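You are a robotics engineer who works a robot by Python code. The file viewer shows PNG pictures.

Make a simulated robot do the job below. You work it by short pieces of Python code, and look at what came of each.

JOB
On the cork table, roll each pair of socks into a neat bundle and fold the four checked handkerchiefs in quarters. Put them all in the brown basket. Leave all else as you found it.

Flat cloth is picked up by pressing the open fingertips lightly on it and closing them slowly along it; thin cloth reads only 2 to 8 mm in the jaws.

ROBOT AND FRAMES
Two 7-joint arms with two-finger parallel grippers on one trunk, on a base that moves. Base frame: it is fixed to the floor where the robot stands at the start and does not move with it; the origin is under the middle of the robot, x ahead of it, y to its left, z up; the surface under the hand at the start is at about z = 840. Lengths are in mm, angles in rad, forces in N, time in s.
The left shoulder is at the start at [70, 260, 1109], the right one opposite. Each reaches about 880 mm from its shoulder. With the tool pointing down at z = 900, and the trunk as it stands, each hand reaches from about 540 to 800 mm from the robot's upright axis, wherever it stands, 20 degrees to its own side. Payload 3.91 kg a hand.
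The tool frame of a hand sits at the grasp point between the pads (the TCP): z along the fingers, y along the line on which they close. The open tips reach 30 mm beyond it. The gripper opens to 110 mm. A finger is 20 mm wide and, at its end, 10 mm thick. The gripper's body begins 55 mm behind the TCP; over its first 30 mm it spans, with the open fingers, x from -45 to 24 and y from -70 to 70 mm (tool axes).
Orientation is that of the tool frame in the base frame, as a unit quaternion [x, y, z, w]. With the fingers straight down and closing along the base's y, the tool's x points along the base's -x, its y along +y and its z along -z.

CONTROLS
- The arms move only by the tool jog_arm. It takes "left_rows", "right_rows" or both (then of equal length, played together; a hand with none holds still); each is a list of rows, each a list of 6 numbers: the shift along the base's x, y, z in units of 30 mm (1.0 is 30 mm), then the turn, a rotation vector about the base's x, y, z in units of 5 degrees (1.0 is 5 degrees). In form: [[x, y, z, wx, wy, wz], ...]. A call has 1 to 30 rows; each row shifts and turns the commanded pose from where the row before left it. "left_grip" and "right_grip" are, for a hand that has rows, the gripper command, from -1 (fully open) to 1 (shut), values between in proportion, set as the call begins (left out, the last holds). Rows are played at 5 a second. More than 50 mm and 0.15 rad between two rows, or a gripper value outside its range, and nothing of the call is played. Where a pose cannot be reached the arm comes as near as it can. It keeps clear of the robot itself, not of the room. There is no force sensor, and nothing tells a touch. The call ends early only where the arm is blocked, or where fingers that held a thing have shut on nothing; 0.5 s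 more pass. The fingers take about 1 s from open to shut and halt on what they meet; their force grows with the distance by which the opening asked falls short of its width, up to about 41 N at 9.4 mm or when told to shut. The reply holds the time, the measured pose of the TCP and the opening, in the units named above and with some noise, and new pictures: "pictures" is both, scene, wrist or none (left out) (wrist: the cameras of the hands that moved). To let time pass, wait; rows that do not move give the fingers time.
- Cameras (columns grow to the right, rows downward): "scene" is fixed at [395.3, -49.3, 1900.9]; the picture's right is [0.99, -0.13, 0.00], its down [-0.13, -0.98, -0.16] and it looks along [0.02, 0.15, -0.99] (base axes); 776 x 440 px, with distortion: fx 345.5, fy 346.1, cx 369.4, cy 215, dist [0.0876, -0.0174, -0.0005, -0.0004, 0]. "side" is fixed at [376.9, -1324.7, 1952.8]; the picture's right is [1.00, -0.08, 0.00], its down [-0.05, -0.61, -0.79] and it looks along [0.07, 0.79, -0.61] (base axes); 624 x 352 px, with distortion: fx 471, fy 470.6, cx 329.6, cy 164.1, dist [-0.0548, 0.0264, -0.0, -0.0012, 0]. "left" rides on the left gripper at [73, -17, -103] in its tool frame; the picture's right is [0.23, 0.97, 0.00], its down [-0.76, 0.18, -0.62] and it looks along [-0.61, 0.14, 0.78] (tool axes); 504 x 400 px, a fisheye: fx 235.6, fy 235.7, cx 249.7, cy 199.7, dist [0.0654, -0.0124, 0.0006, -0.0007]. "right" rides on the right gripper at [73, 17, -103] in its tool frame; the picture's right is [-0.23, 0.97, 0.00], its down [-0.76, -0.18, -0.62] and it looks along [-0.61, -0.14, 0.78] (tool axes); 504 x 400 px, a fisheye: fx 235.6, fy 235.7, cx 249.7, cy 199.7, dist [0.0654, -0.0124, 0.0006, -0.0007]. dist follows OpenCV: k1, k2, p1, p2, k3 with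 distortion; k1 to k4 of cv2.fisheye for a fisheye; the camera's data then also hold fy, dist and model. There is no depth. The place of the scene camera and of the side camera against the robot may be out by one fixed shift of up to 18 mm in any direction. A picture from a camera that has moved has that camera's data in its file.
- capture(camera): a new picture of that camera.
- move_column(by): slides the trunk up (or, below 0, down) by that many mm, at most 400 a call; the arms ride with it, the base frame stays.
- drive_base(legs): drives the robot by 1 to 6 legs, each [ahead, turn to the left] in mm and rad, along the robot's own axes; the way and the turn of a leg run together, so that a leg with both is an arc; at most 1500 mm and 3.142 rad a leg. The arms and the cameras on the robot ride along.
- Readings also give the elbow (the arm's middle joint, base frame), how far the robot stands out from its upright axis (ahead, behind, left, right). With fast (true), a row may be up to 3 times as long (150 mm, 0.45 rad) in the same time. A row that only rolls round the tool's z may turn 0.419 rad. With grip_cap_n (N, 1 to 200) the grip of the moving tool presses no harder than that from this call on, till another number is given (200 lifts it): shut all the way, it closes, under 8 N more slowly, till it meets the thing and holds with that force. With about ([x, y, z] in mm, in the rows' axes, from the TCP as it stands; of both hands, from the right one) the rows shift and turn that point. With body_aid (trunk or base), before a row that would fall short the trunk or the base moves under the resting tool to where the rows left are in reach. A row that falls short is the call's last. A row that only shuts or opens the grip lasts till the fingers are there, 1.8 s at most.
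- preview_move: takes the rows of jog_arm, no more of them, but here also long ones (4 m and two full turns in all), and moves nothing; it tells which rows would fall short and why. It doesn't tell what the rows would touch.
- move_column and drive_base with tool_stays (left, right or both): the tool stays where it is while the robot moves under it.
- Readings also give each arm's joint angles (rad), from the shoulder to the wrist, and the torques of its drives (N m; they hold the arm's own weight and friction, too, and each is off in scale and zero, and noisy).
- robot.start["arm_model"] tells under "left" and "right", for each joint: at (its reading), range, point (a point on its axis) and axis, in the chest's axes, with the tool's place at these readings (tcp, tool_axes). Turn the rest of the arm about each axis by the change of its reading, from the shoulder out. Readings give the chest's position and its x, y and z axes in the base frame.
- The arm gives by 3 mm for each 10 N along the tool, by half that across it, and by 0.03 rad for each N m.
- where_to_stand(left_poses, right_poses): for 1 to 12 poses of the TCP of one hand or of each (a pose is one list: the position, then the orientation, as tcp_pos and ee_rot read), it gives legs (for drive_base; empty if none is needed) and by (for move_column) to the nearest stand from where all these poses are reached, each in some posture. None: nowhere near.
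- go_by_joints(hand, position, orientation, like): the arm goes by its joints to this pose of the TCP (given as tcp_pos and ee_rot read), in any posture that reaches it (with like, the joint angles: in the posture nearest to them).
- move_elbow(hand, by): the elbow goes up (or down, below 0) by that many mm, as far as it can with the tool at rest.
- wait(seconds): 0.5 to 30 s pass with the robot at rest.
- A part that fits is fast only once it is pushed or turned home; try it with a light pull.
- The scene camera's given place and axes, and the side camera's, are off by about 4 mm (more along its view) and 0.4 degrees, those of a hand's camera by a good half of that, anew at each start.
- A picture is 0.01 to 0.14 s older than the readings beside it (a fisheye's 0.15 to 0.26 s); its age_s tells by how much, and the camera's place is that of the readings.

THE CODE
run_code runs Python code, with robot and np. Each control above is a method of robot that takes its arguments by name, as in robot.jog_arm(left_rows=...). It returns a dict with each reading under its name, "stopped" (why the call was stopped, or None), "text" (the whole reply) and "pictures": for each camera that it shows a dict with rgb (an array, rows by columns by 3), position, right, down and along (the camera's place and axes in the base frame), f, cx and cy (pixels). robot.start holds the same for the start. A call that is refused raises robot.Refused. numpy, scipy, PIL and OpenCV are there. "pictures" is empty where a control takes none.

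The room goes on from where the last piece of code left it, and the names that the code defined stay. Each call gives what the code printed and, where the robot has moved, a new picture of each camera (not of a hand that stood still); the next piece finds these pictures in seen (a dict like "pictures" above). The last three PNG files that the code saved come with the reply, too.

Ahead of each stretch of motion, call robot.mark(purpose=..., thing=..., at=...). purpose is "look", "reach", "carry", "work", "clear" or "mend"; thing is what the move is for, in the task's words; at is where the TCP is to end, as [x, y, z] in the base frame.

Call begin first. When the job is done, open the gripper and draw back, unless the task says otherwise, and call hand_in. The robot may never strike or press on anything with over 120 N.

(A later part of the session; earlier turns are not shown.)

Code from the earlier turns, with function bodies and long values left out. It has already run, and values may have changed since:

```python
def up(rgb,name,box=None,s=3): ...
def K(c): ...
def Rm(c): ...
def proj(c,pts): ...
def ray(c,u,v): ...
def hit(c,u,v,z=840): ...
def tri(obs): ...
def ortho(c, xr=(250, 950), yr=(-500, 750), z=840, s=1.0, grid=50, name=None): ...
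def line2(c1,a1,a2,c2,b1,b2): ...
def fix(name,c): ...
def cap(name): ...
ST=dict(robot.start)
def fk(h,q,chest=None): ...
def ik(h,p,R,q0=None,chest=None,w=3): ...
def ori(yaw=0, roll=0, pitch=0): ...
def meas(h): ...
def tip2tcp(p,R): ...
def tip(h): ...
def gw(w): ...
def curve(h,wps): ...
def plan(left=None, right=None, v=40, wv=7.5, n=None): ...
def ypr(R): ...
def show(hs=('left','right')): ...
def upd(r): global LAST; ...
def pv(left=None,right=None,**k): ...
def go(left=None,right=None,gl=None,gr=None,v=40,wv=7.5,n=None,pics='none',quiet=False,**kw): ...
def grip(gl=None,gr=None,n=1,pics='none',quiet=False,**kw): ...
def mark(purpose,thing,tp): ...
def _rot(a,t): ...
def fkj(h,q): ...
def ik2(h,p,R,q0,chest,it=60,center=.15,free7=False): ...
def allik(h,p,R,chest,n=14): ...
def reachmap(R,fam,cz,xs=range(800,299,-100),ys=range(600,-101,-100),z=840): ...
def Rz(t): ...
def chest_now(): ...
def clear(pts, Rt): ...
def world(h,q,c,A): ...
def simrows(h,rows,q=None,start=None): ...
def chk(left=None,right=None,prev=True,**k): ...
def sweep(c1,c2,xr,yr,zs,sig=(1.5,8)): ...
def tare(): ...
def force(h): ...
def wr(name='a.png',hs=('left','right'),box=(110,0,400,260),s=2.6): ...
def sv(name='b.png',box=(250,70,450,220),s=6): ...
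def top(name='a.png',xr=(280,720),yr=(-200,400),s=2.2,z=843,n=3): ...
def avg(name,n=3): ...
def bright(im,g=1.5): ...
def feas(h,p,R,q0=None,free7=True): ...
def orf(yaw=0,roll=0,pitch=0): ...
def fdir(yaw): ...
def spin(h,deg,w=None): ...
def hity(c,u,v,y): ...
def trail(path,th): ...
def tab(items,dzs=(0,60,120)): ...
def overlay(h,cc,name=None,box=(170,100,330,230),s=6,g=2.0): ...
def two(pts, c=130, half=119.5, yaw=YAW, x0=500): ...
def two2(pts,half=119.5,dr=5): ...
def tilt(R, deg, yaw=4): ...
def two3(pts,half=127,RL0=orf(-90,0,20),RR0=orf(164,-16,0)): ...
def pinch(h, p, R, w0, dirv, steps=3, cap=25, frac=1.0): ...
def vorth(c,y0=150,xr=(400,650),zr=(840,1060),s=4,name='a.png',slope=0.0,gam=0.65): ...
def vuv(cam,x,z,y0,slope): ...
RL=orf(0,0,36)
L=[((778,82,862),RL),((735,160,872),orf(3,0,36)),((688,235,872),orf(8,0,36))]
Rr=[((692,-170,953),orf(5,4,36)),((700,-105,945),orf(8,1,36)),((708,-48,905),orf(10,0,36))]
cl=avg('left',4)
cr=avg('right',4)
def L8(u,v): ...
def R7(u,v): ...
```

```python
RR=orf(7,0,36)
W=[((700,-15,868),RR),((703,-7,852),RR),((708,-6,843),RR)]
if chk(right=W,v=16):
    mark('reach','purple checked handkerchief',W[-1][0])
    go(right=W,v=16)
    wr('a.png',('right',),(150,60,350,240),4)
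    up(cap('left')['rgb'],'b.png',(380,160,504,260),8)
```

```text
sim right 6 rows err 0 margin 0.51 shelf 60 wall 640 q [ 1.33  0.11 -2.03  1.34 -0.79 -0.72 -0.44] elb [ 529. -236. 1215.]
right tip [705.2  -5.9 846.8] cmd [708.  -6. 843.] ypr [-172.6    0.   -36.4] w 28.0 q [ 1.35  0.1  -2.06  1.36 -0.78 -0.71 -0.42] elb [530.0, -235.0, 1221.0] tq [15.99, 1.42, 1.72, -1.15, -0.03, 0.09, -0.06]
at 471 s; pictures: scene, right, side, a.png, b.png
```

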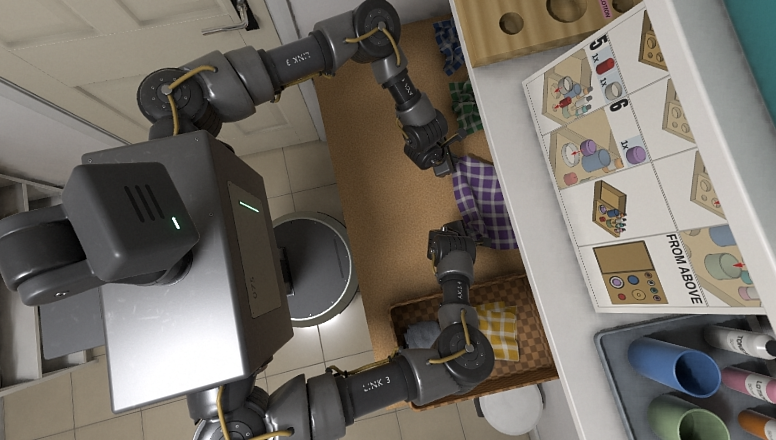

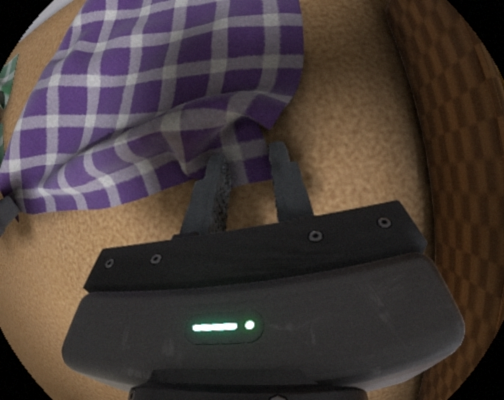

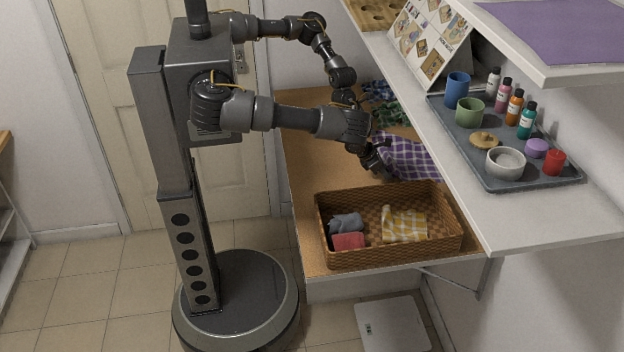

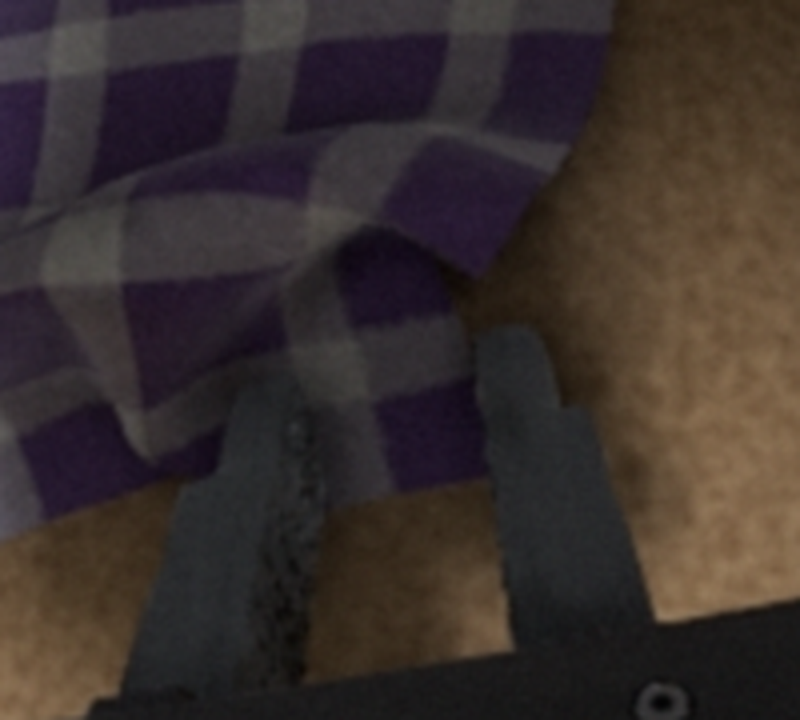

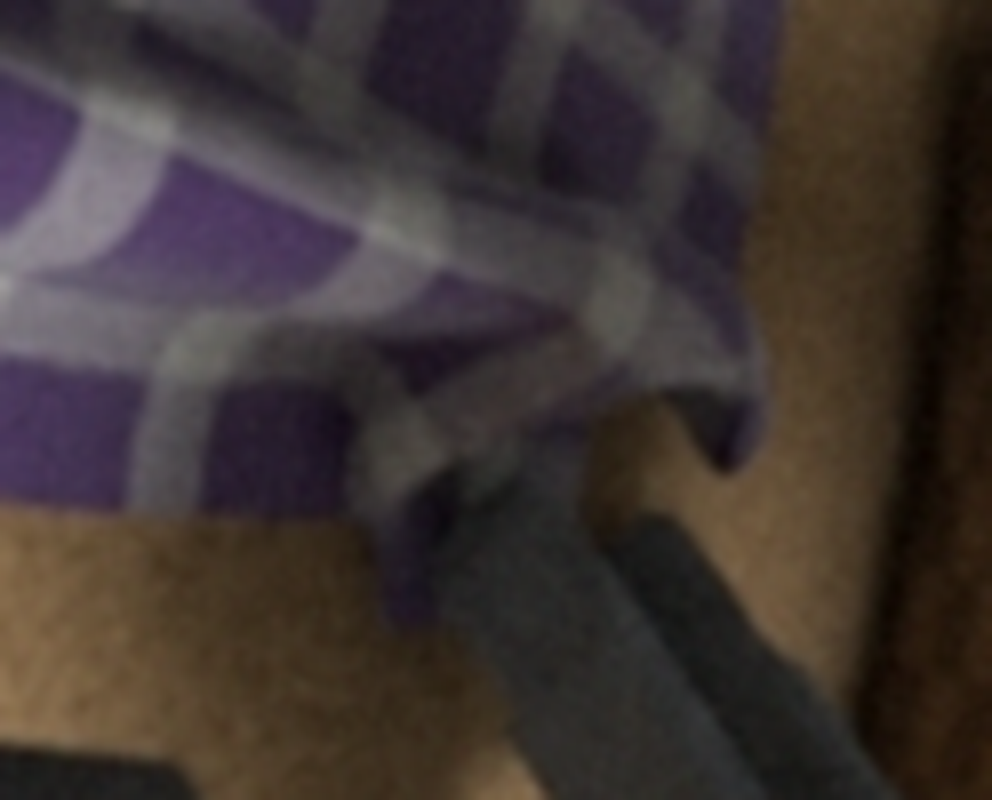

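```python
grip(gr=0,grip_cap_n=24)
L,Rr=two2([(685,116,880,4.5,35,1),(630,120,925,4.8,31,4),(555,124,1000,4.8,20,9),(490,127,1085,4.8,6,13),(465,127,1135,4.8,-2,14)],half=120,dr=2)
print(chk(left=L,right=Rr,v=26))
wr('a.png',('right',),(150,60,350,240),4)
```

```text
right tip [706.   -4.8 846.8] cmd [708.  -6. 843.] ypr [-172.6    0.2  -36.4] w 2.0 q [ 1.35  0.1  -2.06  1.36 -0.79 -0.71 -0.41] elb [530.1, -234.0, 1221.0] tq [15.96, 1.42, 1.05, -1.26, -0.34, 0.11, 0.03]
 sim left 16 rows err 0 margin 0.23 shelf 59 wall 90 q [ 2.06  0.78 -1.86  2.26 -1.15  0.36 -0.06] elb [ 340.  528. 1448.]
 sim right 16 rows err 0 margin 0.20 shelf 56 wall 634 q [ 1.9   0.31 -1.62  2.12 -1.16  0.24  0.35] elb [ 521. -309. 1437.]
True
at 472 s; pictures: scene, right, side, a.png
```

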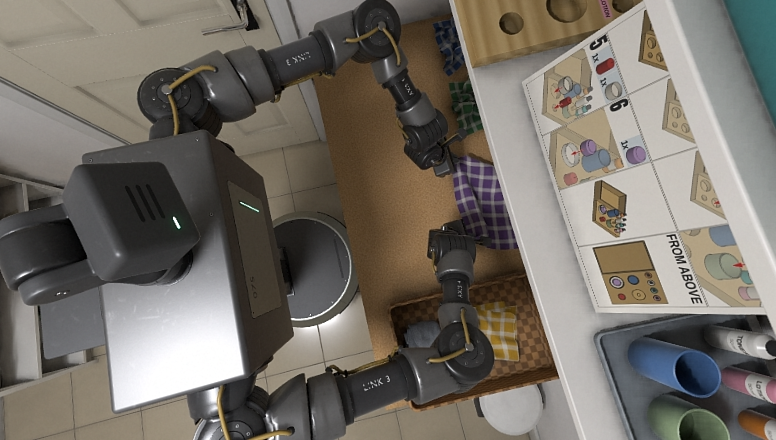

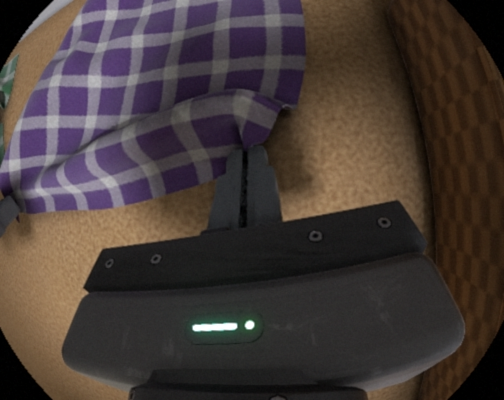

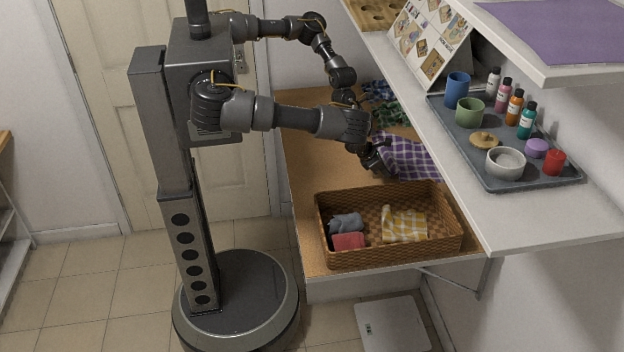

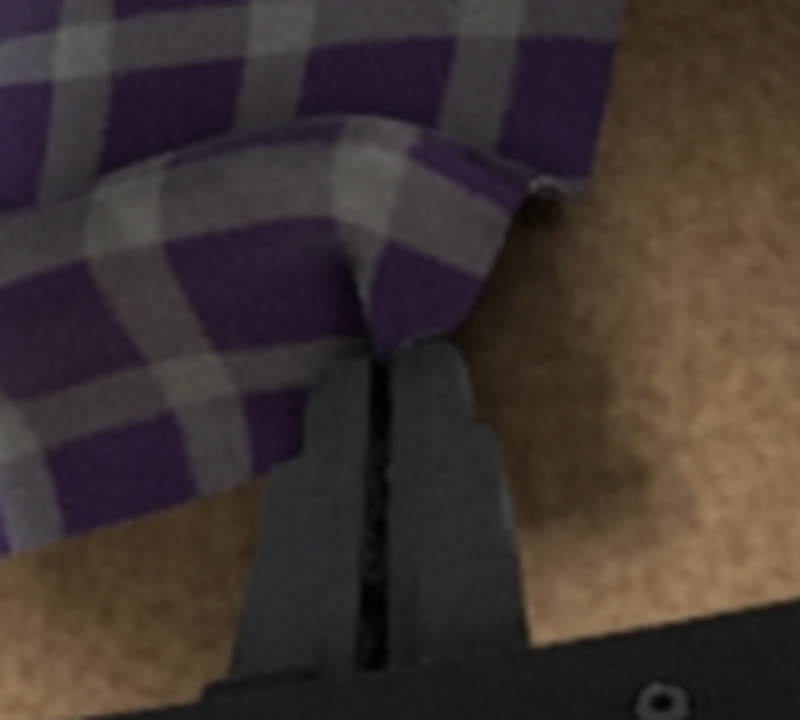

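```python
mark('work','purple checked handkerchief',(465,127,1135))
go(left=L,right=Rr,v=26)
wr('a.png',('left','right'),(60,0,460,300),1.9)
sv('b.png',(250,50,410,200),6)
top('c.png',(330,720),(-100,350),2.2)
```

```text
left tip [ 454.7  247.3 1134.7] cmd [ 455.   246.6 1135. ] ypr [-175.4   14.1    2. ] w 2.0 q [ 2.07  0.78 -1.88  2.26 -1.13  0.36 -0.06] elb [340.0, 528.0, 1451.0] tq [16.9, -2.83, 7.43, -1.75, 0.56, -0.24, -0.03]
right tip [ 473.5    7.3 1135.9] cmd [ 475.     7.4 1135. ] ypr [-174.9  -16.1    1.8] w 2.0 q [ 1.86  0.31 -1.56  2.13 -1.22  0.22  0.35] elb [526.0, -309.0, 1425.0] tq [15.52, 1.77, 3.38, -3.18, 0.3, 0.0, -0.04]
at 479 s; pictures: scene, right, left, side, a.png, b.png, c.png
```

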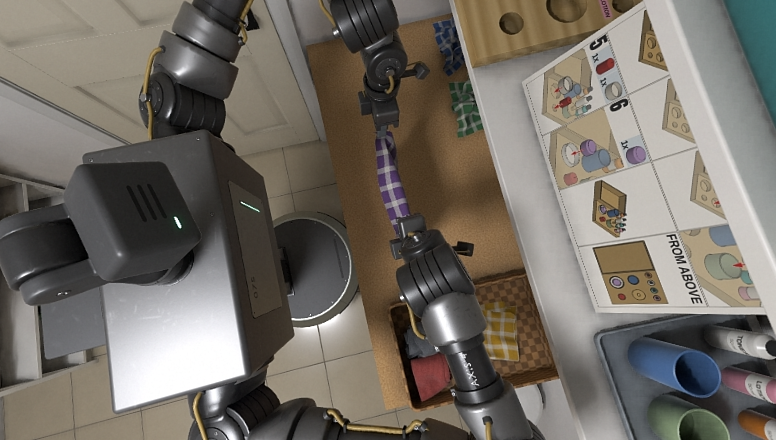

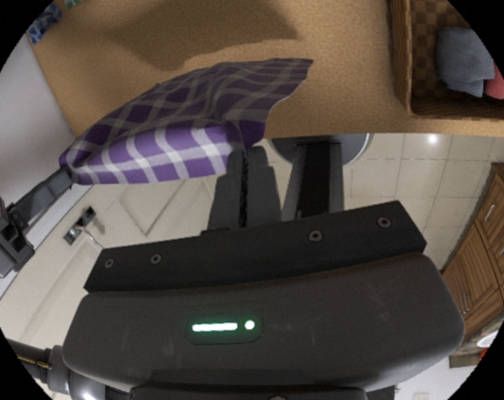

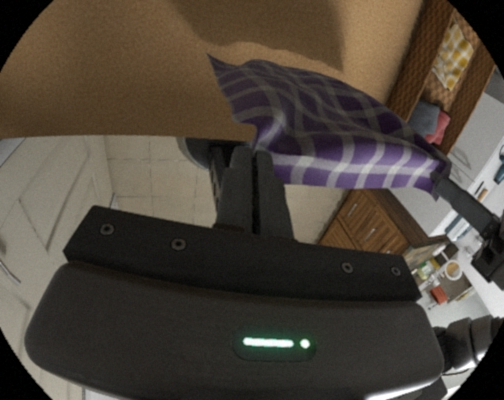

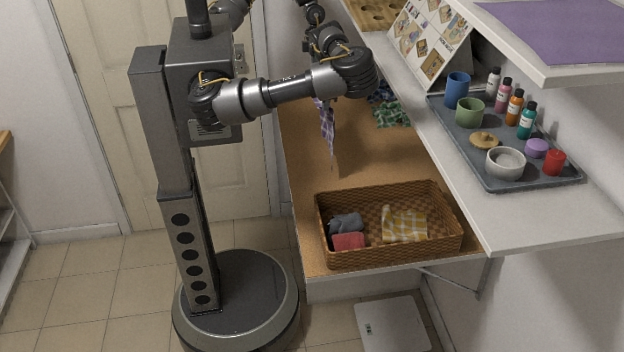

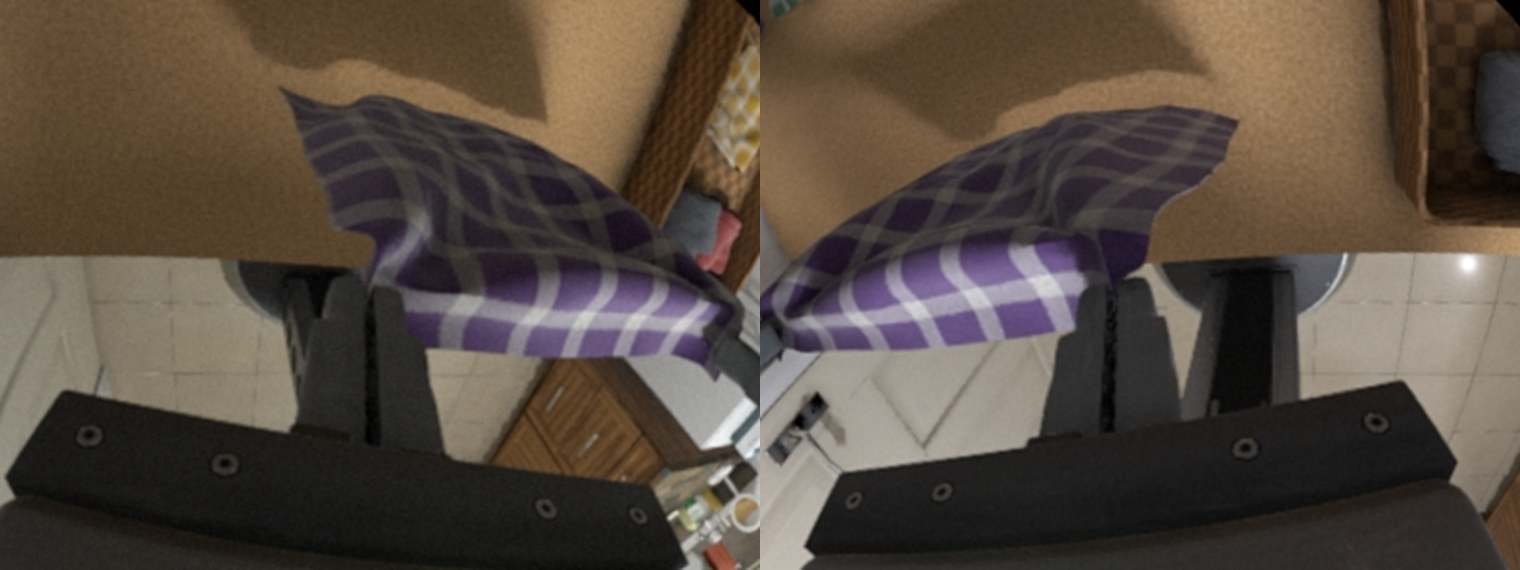

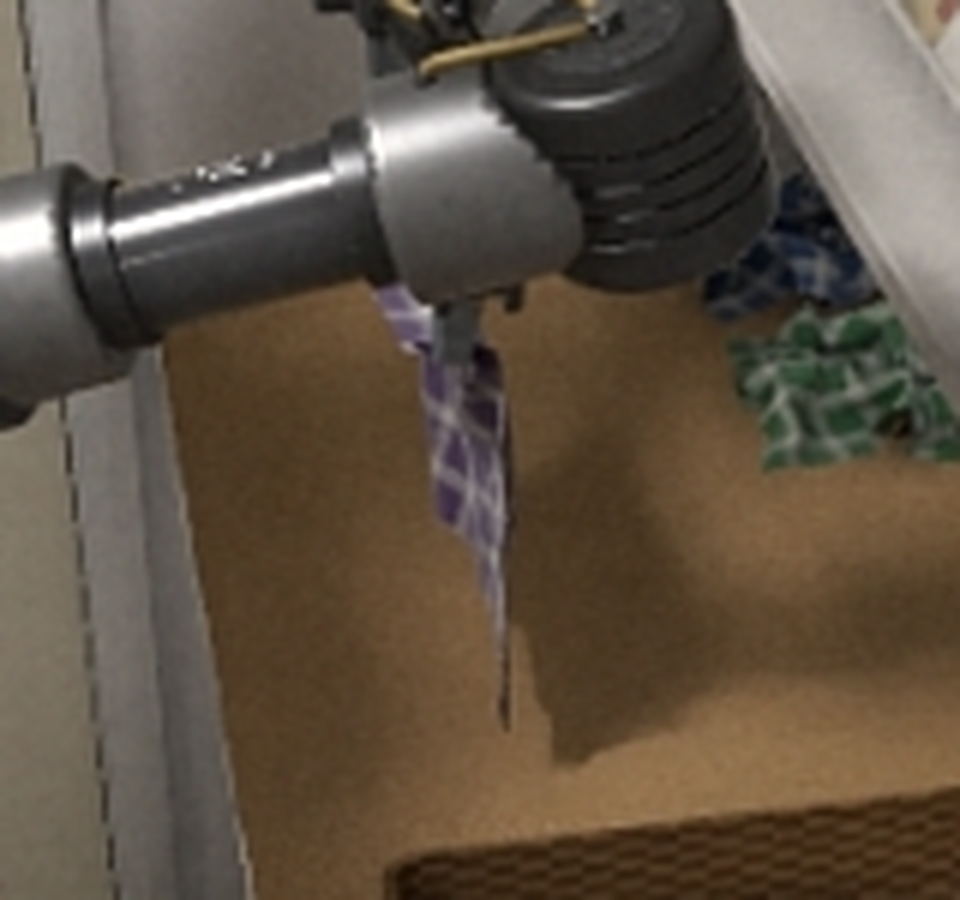

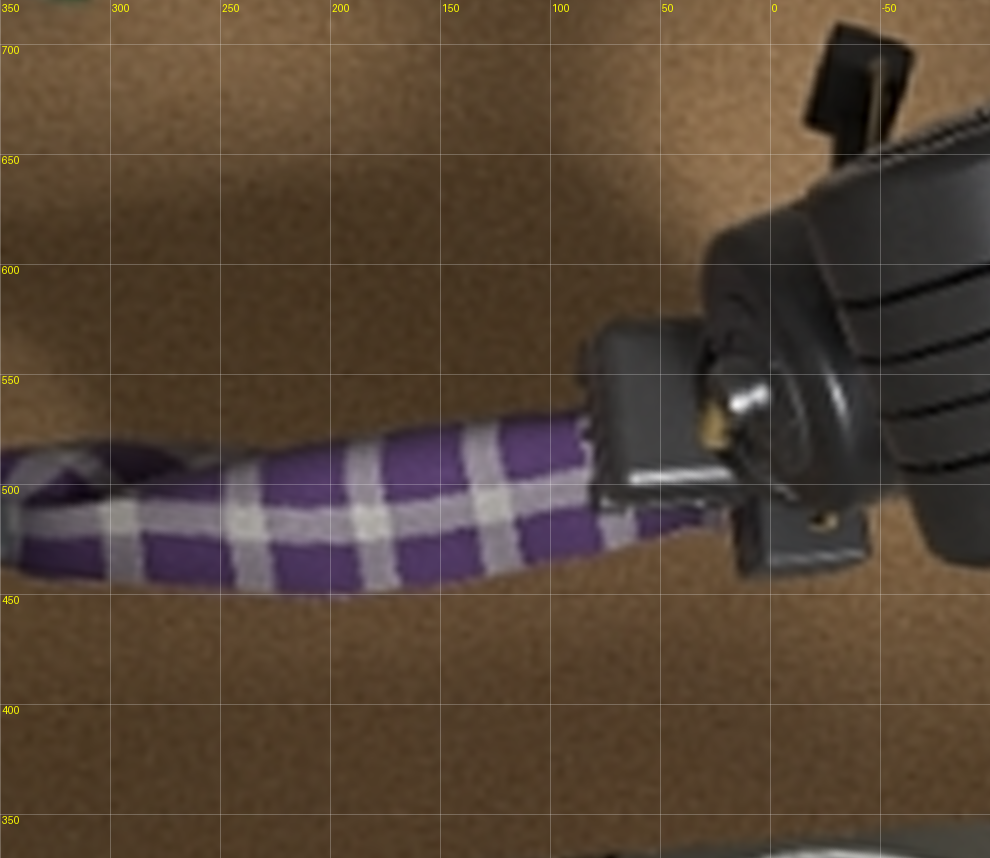

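```python
cl=avg('left',3);cr=avg('right',3);cs=avg('side',3)
print(tri([(cr,313,60),(cs,334,171)]))
for z in (850,860,870,880): print(z,hit(cl,208,54,z).round(),hit(cr,313,60,z).round())
L,Rr=two([(464,1122,-2,14),(463,1110,-2,14),(497,1088,4,14),(540,1053,12,12)],half=121.5)
print(chk(left=L,right=Rr,v=18))
```

```text
(array([498.4, -25.3, 895.8]), [4.5, 4.5])
850 [477. 256. 850.] [486. -23. 850.]
860 [478. 258. 860.] [488. -23. 860.]
870 [480. 259. 870.] [490. -23. 870.]
880 [481. 260. 880.] [491. -24. 880.]
 sim left 8 rows err 0 margin 0.23 shelf 41 wall 89 q [ 1.89  0.73 -1.99  2.17 -1.03 -0.08 -0.16] elb [ 374.  516. 1403.]
 sim right 8 rows err 0 margin 0.27 shelf 41 wall 632 q [ 1.79  0.24 -1.81  2.02 -1.12 -0.15  0.24] elb [ 536. -285. 1394.]
True
at 479 s; pictures: scene, side
```

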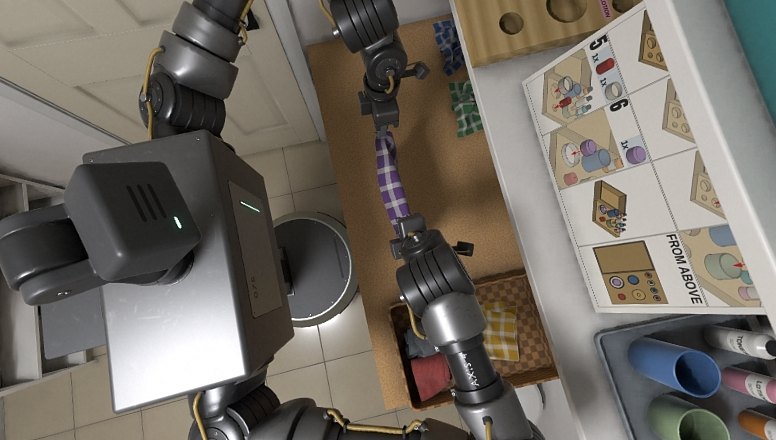

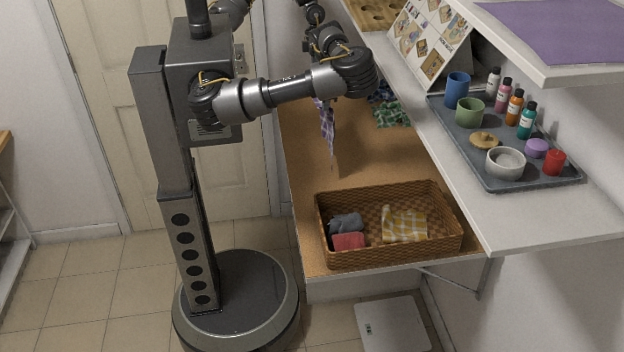

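```python
L,Rr=two([(465,1112,-2,14),(497,1088,4,14),(540,1053,12,12)],half=121.5)
mark('work','purple checked handkerchief',(500,130,850))
go(left=L,right=Rr,v=18)
top('a.png',(380,660),(-80,330),2.6)
wr('b.png',('left','right'),(60,0,460,300),1.9)
sv('c.png',(270,70,400,190),7)
```

```text
left tip [ 529.4  254.4 1051.8] cmd [ 529.7  254.4 1053. ] ypr [-175.3   12.1  -12.2] w 2.0 q [ 1.87  0.73 -1.96  2.17 -1.05 -0.09 -0.17] elb [374.0, 517.0, 1398.0] tq [19.67, -1.19, 7.77, -0.17, 0.46, -0.34, 0.07]
right tip [ 548.2   11.9 1052.8] cmd [ 550.    12.3 1053. ] ypr [-174.7  -13.8  -12.3] w 2.0 q [ 1.73  0.25 -1.73  2.03 -1.21 -0.18  0.23] elb [539.0, -288.0, 1375.0] tq [17.28, 1.4, 3.5, -1.07, -0.02, -0.08, 0.1]
at 481 s; pictures: scene, right, left, side, a.png, b.png, c.png
```

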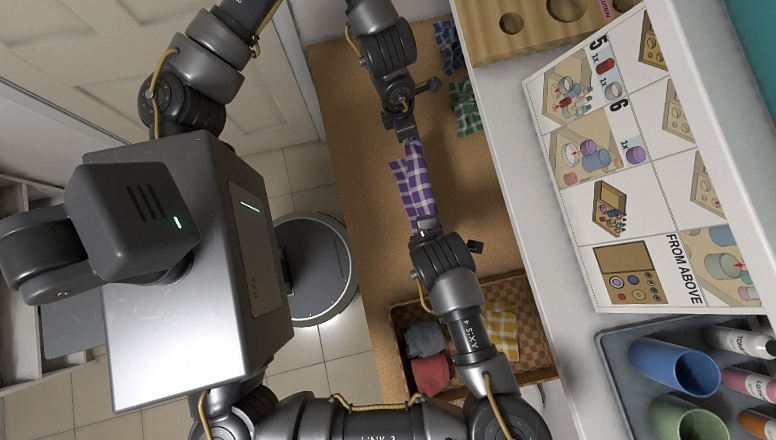

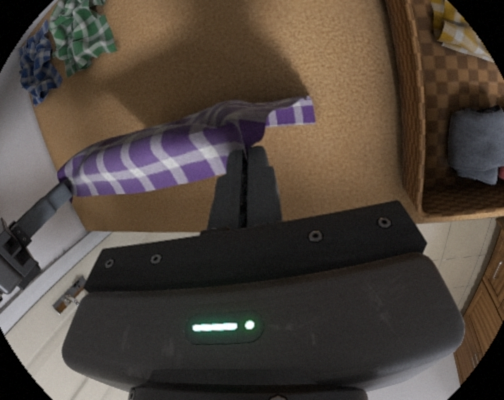

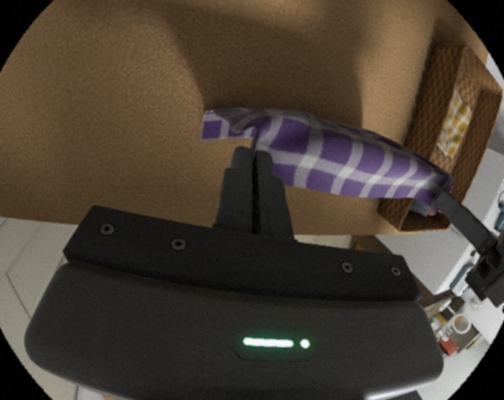

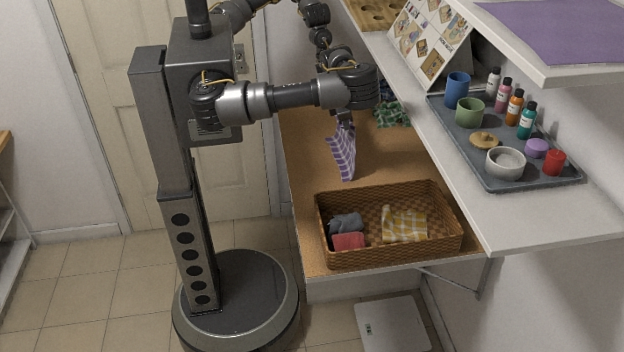

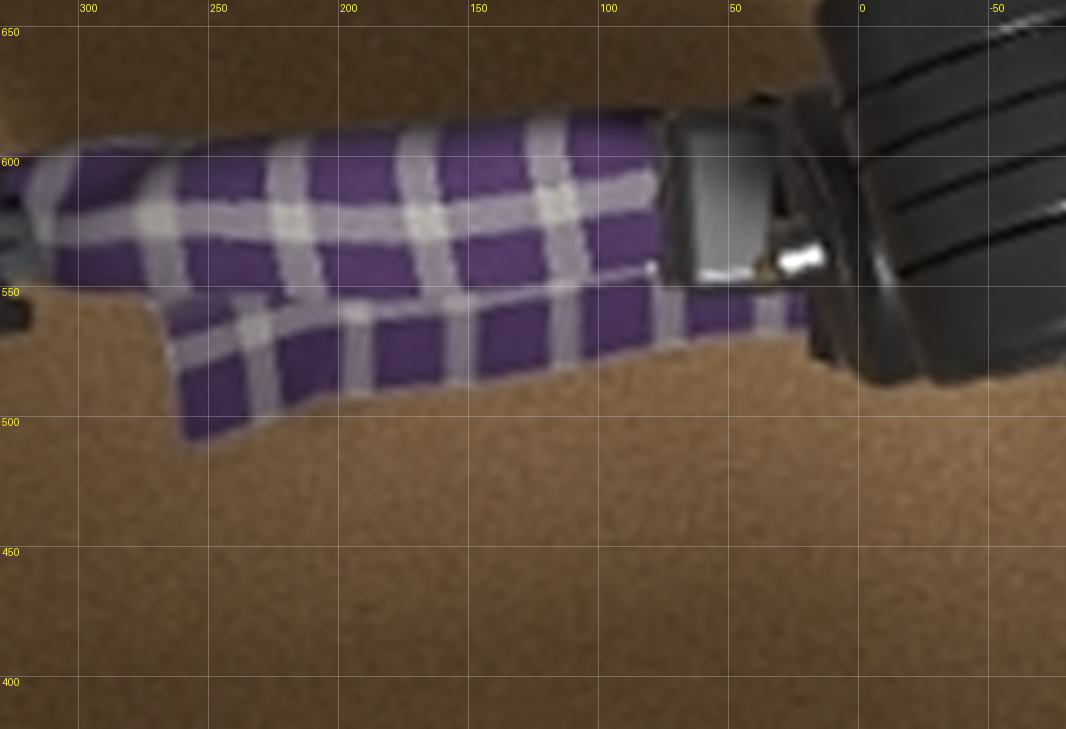

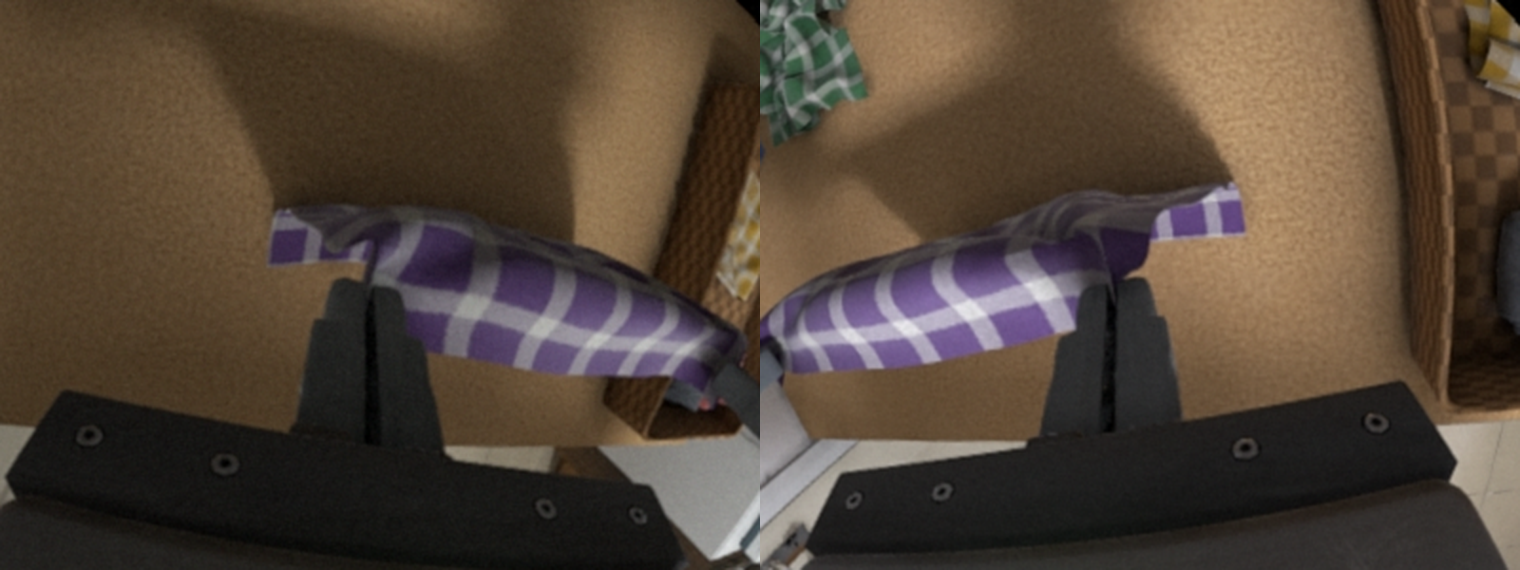

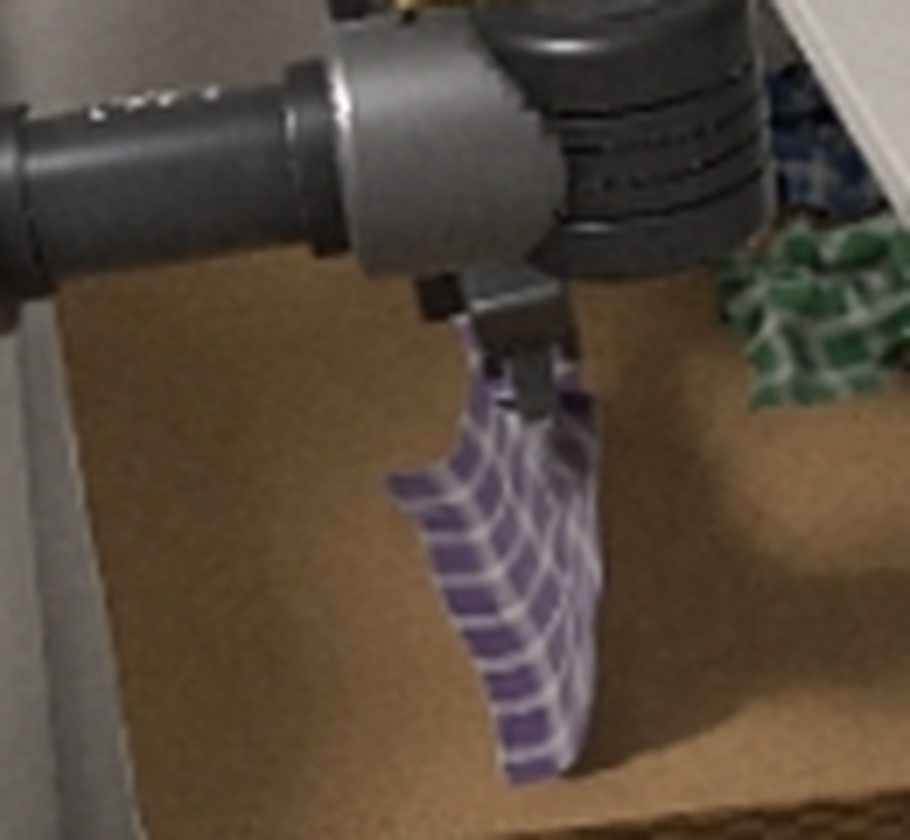

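```python
cl=avg('left',3);cr=avg('right',3)
a=hit(cl,201.5,139.5,841);b=hit(cr,315.5,122.5,841);print(a.round(),b.round())
d=a-b;print('len',np.hypot(*d[:2]),'yaw',np.degrees(np.arctan2(-d[0],d[1])),'mid',((a+b)/2).round())
```

```text
[487. 262. 841.] [533. -24. 841.]
len 290.11072341762986 yaw 9.065180651441802 mid [510. 119. 841.]
at 481 s; pictures: none, as the robot has not moved
```

```python
def fold1pts(m,yaw,spec):
    f=np.array([np.cos(np.radians(yaw)),np.sin(np.radians(yaw))]);s=np.array([-f[1],f[0]])
    return [(*(np.array(m)+f*a+s*b),z,yw if yw is not None else yaw,pi,ro) for a,b,z,yw,pi,ro in spec]
spec=[(106,4,1005,7.5,23,10),(150,1,962,None,30,9),(134,0,935,None,30,8),(80,0,900,None,28,7),(32,0,868,None,26,7)]
pts=fold1pts((510,119),9,spec);print(np.round(pts))
L,Rr=two2(pts,half=121.5)
print(chk(left=L,right=Rr,v=20))
c0=np.array(ST['chest position'])
tab([('left',(603,5,838),orf(9,2.5,0)),('left',(602,12,875),orf(9,6,0)),('left',(597,40,915),orf(9,8,0)),('left',(589,95,946),orf(9,0,0)),('left',(589,95,946),orf(9,0,8)),('left',(580,150,936),orf(9,-20,0)),('left',(573,195,900),orf(9,-38,0)),('left',(566,240,866),orf(9,-45,0))],dzs=(0,))
```

```text
[[ 614.  140. 1005.    8.   23.   10.]
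 [ 658.  143.  962.    9.   30.    9.]
 [ 642.  140.  935.    9.   30.    8.]
 [ 589.  132.  900.    9.   28.    7.]
 [ 542.  124.  868.    9.   26.    7.]]
 sim left 17 rows err 0 margin 0.36 shelf 41 wall 107 q [ 1.38  0.61 -2.07  2.07 -0.84 -0.84 -0.24] elb [ 406.  481. 1244.]
 sim right 17 rows err 0 margin 0.28 shelf 26 wall 632 q [ 1.35  0.22 -2.    1.86 -0.9  -0.78 -0.1 ] elb [ 532. -279. 1228.]
True
l (603, 5, 838) [ 9.   2.5 -0. ] 0.10/ 73/358
l (602, 12, 875) [ 9.  6. -0.] 0.08/ 47/358
l (597, 40, 915) [ 9.  8. -0.] 0.15/ 25/358
l (589, 95, 946) [ 9.  0. -0.] 0.40/ 13/349
l (589, 95, 946) [9. 0. 8.] 0.40/ 39/344
l (580, 150, 936) [  9. -20.  -0.] 0.58/ 23/192
l (573, 195, 900) [  9. -38.  -0.] 0.78/ 87/109
l (566, 240, 866) [  9. -45.  -0.] 0.85/136/ 86
at 481 s; pictures: scene, side
```

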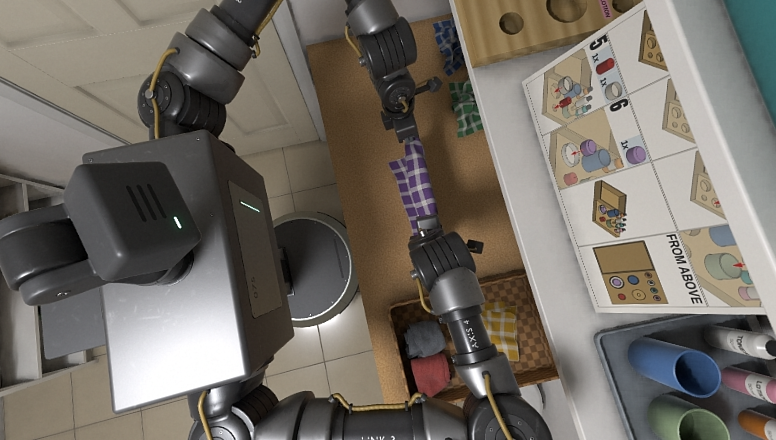

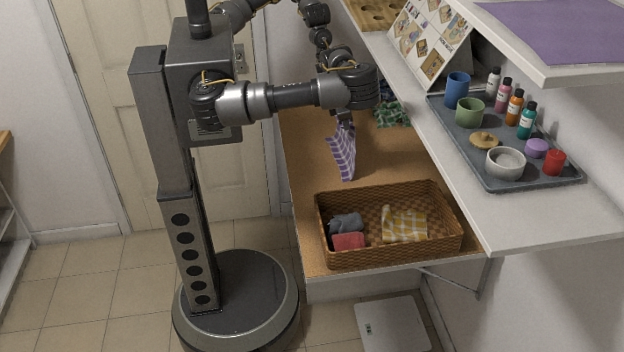

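```python
mark('work','purple checked handkerchief',(535,123,850))
go(left=L,right=Rr,v=20)
top('a.png',(440,720),(-80,330),2.6)
cl=avg('left',3);cr=avg('right',3)
ortho(cl,(440,700),(120,330),841,4,name='b.png');ortho(cr,(470,730),(-90,120),841,4,name='c.png')
```

```text
left tip [522.7 244.4 866.5] cmd [522.6 244.  868. ] ypr [-170.9    7.2  -26.3] w 2.0 q [ 1.41  0.59 -2.12  2.07 -0.81 -0.84 -0.23] elb [410.0, 478.0, 1248.9] tq [19.98, 1.84, 6.52, 2.78, 0.47, -0.52, 0.02]
right tip [558.7   3.5 868.3] cmd [560.6   4.  868. ] ypr [-170.8  -12.1  -26.2] w 2.0 q [ 1.34  0.24 -1.96  1.88 -0.93 -0.79 -0.11] elb [531.0, -284.0, 1220.0] tq [16.92, 0.37, 3.05, 1.37, 0.01, -0.12, 0.0]
at 486 s; pictures: scene, right, left, side, a.png, b.png, c.png
```

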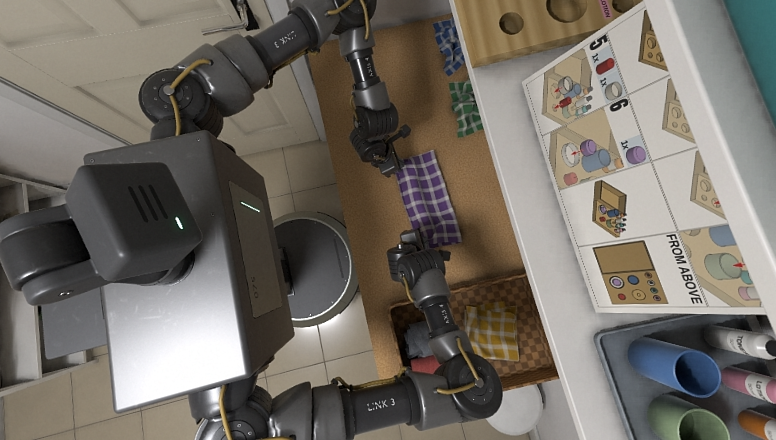

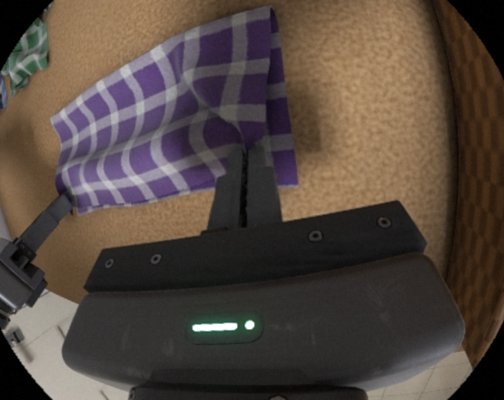

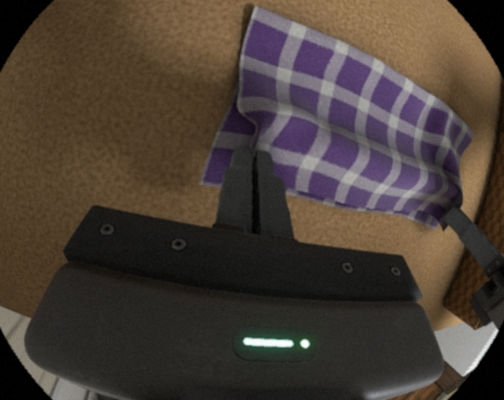

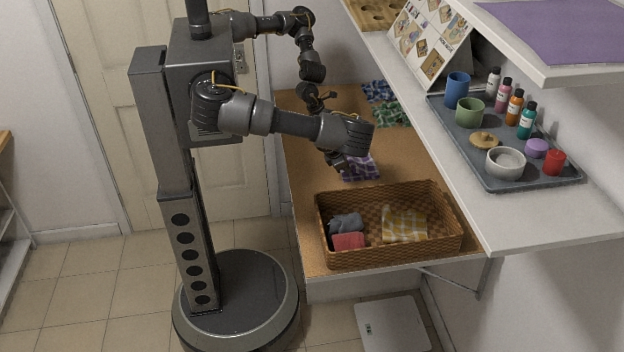

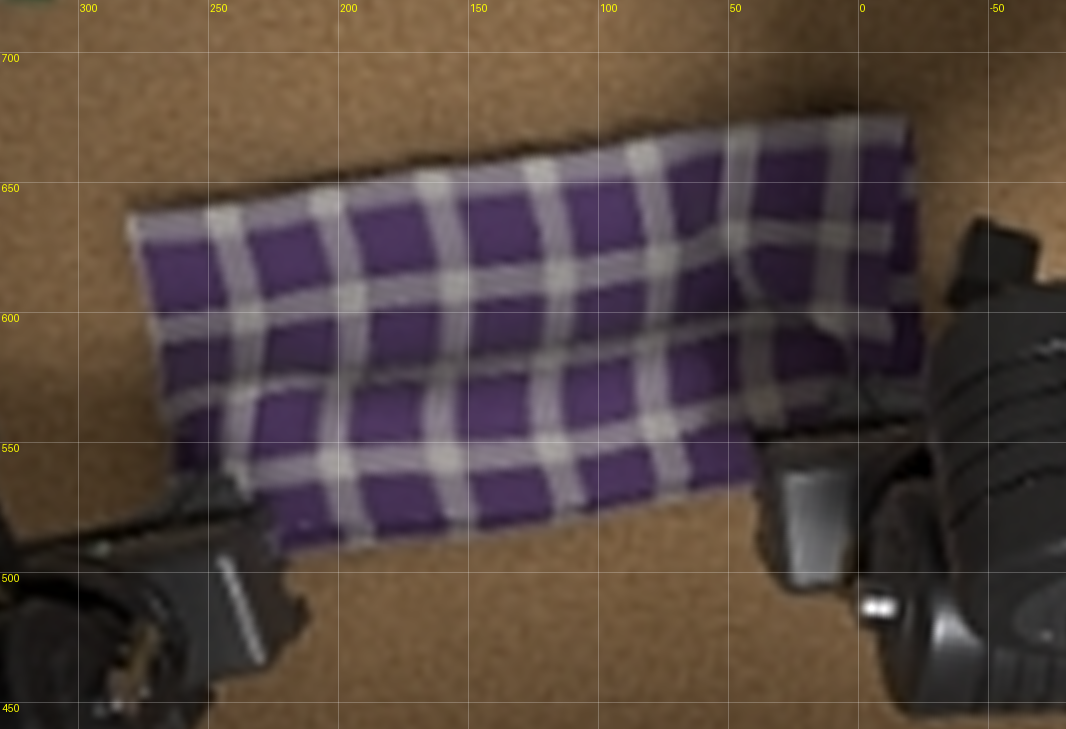

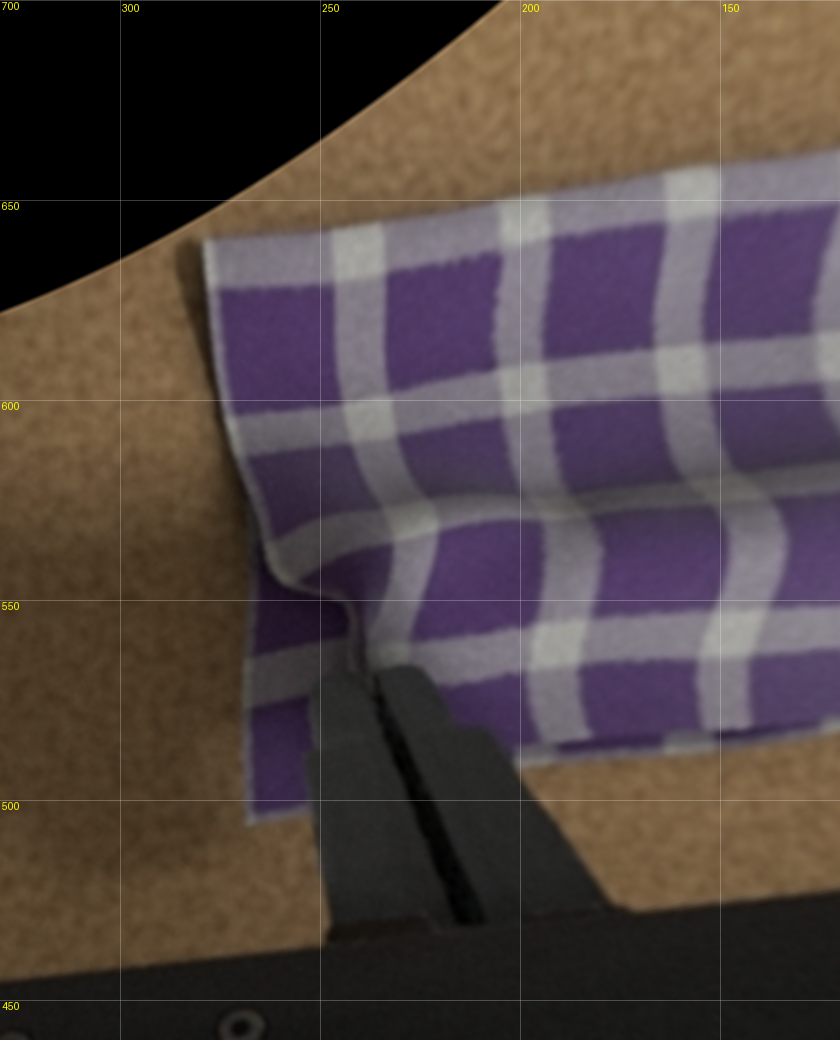

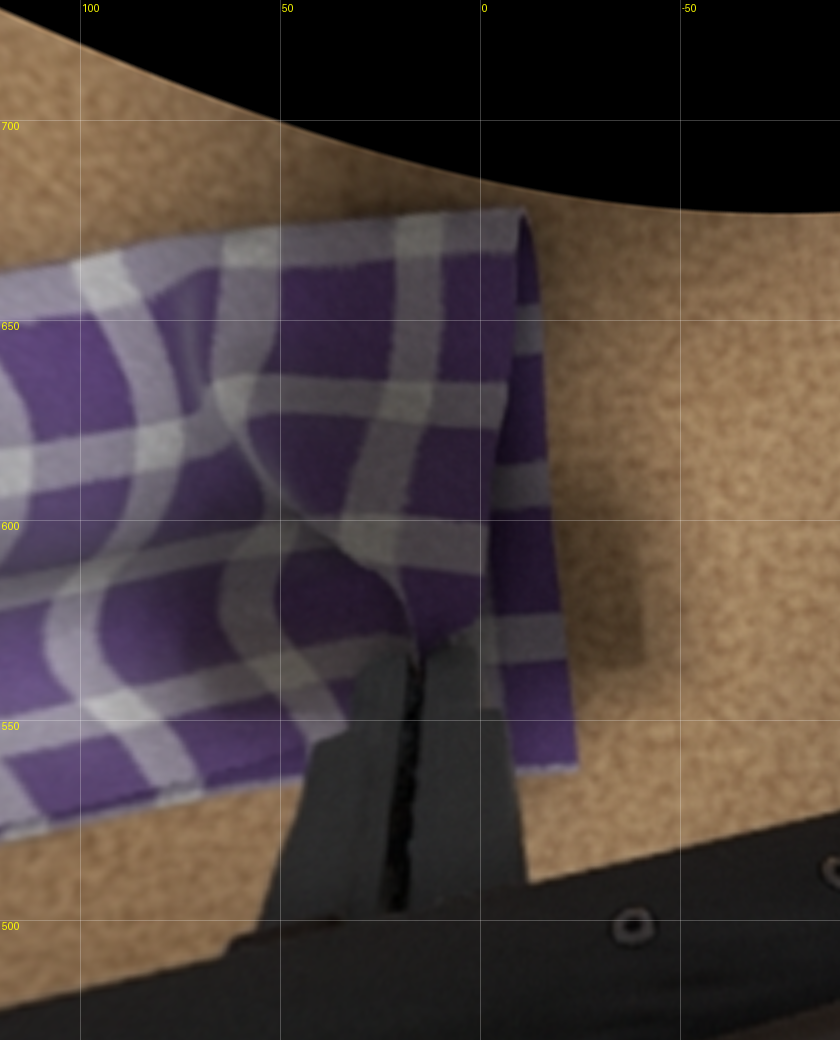

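```python
RL=orf(9,-7,26);RR=orf(9,10,26)
go(left=[((517,243.5,850),RL)],right=[((556,3,850.5),RR)],v=8,quiet=True)
mark('clear','purple checked handkerchief',(512,275,900))
try: grip(gl=16,gr=16,quiet=True)
except Exception as e: print(e)
L=[((514,262,859),RL),((511,280,872),orf(9,-7,24)),((510,278,915),orf(9,-6,20))]
Rr=[((559,-16,859),RR),((561,-32,873),orf(9,10,26)),((570,-50,930),orf(7,12,27))]
if chk(left=L,right=Rr,v=14):
    go(left=L,right=Rr,v=14)
    top('a.png',(440,720),(-80,330),2.6)
    wr('b.png',('left','right'),(60,0,460,300),1.9)
```

```text
sim left 9 rows err 0 margin 0.36 shelf 131 wall 107 q [ 1.54  0.7  -2.08  2.16 -0.96 -0.63 -0.18] elb [ 392.  509. 1296.]
 sim right 9 rows err 0 margin 0.42 shelf 68 wall 643 q [ 1.48  0.36 -1.95  2.07 -1.05 -0.75  0.04] elb [ 535. -330. 1275.]
left tip [509.6 278.7 913.9] cmd [510. 278. 915.] ypr [-171.2    6.   -20.2] w 16.0 q [ 1.57  0.69 -2.12  2.16 -0.92 -0.63 -0.18] elb [395.0, 506.0, 1303.0] tq [19.79, 0.39, 6.55, 1.89, 0.33, -0.56, 0.01]
right tip [568.4 -50.5 930.4] cmd [570. -50. 930.] ypr [-172.6  -11.7  -27.1] w 16.0 q [ 1.49  0.36 -1.96  2.08 -1.04 -0.75  0.05] elb [536.0, -328.0, 1278.0] tq [16.1, 0.77, 3.0, 0.92, -0.1, -0.17, 0.06]
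at 490 s; pictures: scene, right, left, side, a.png, b.png
```

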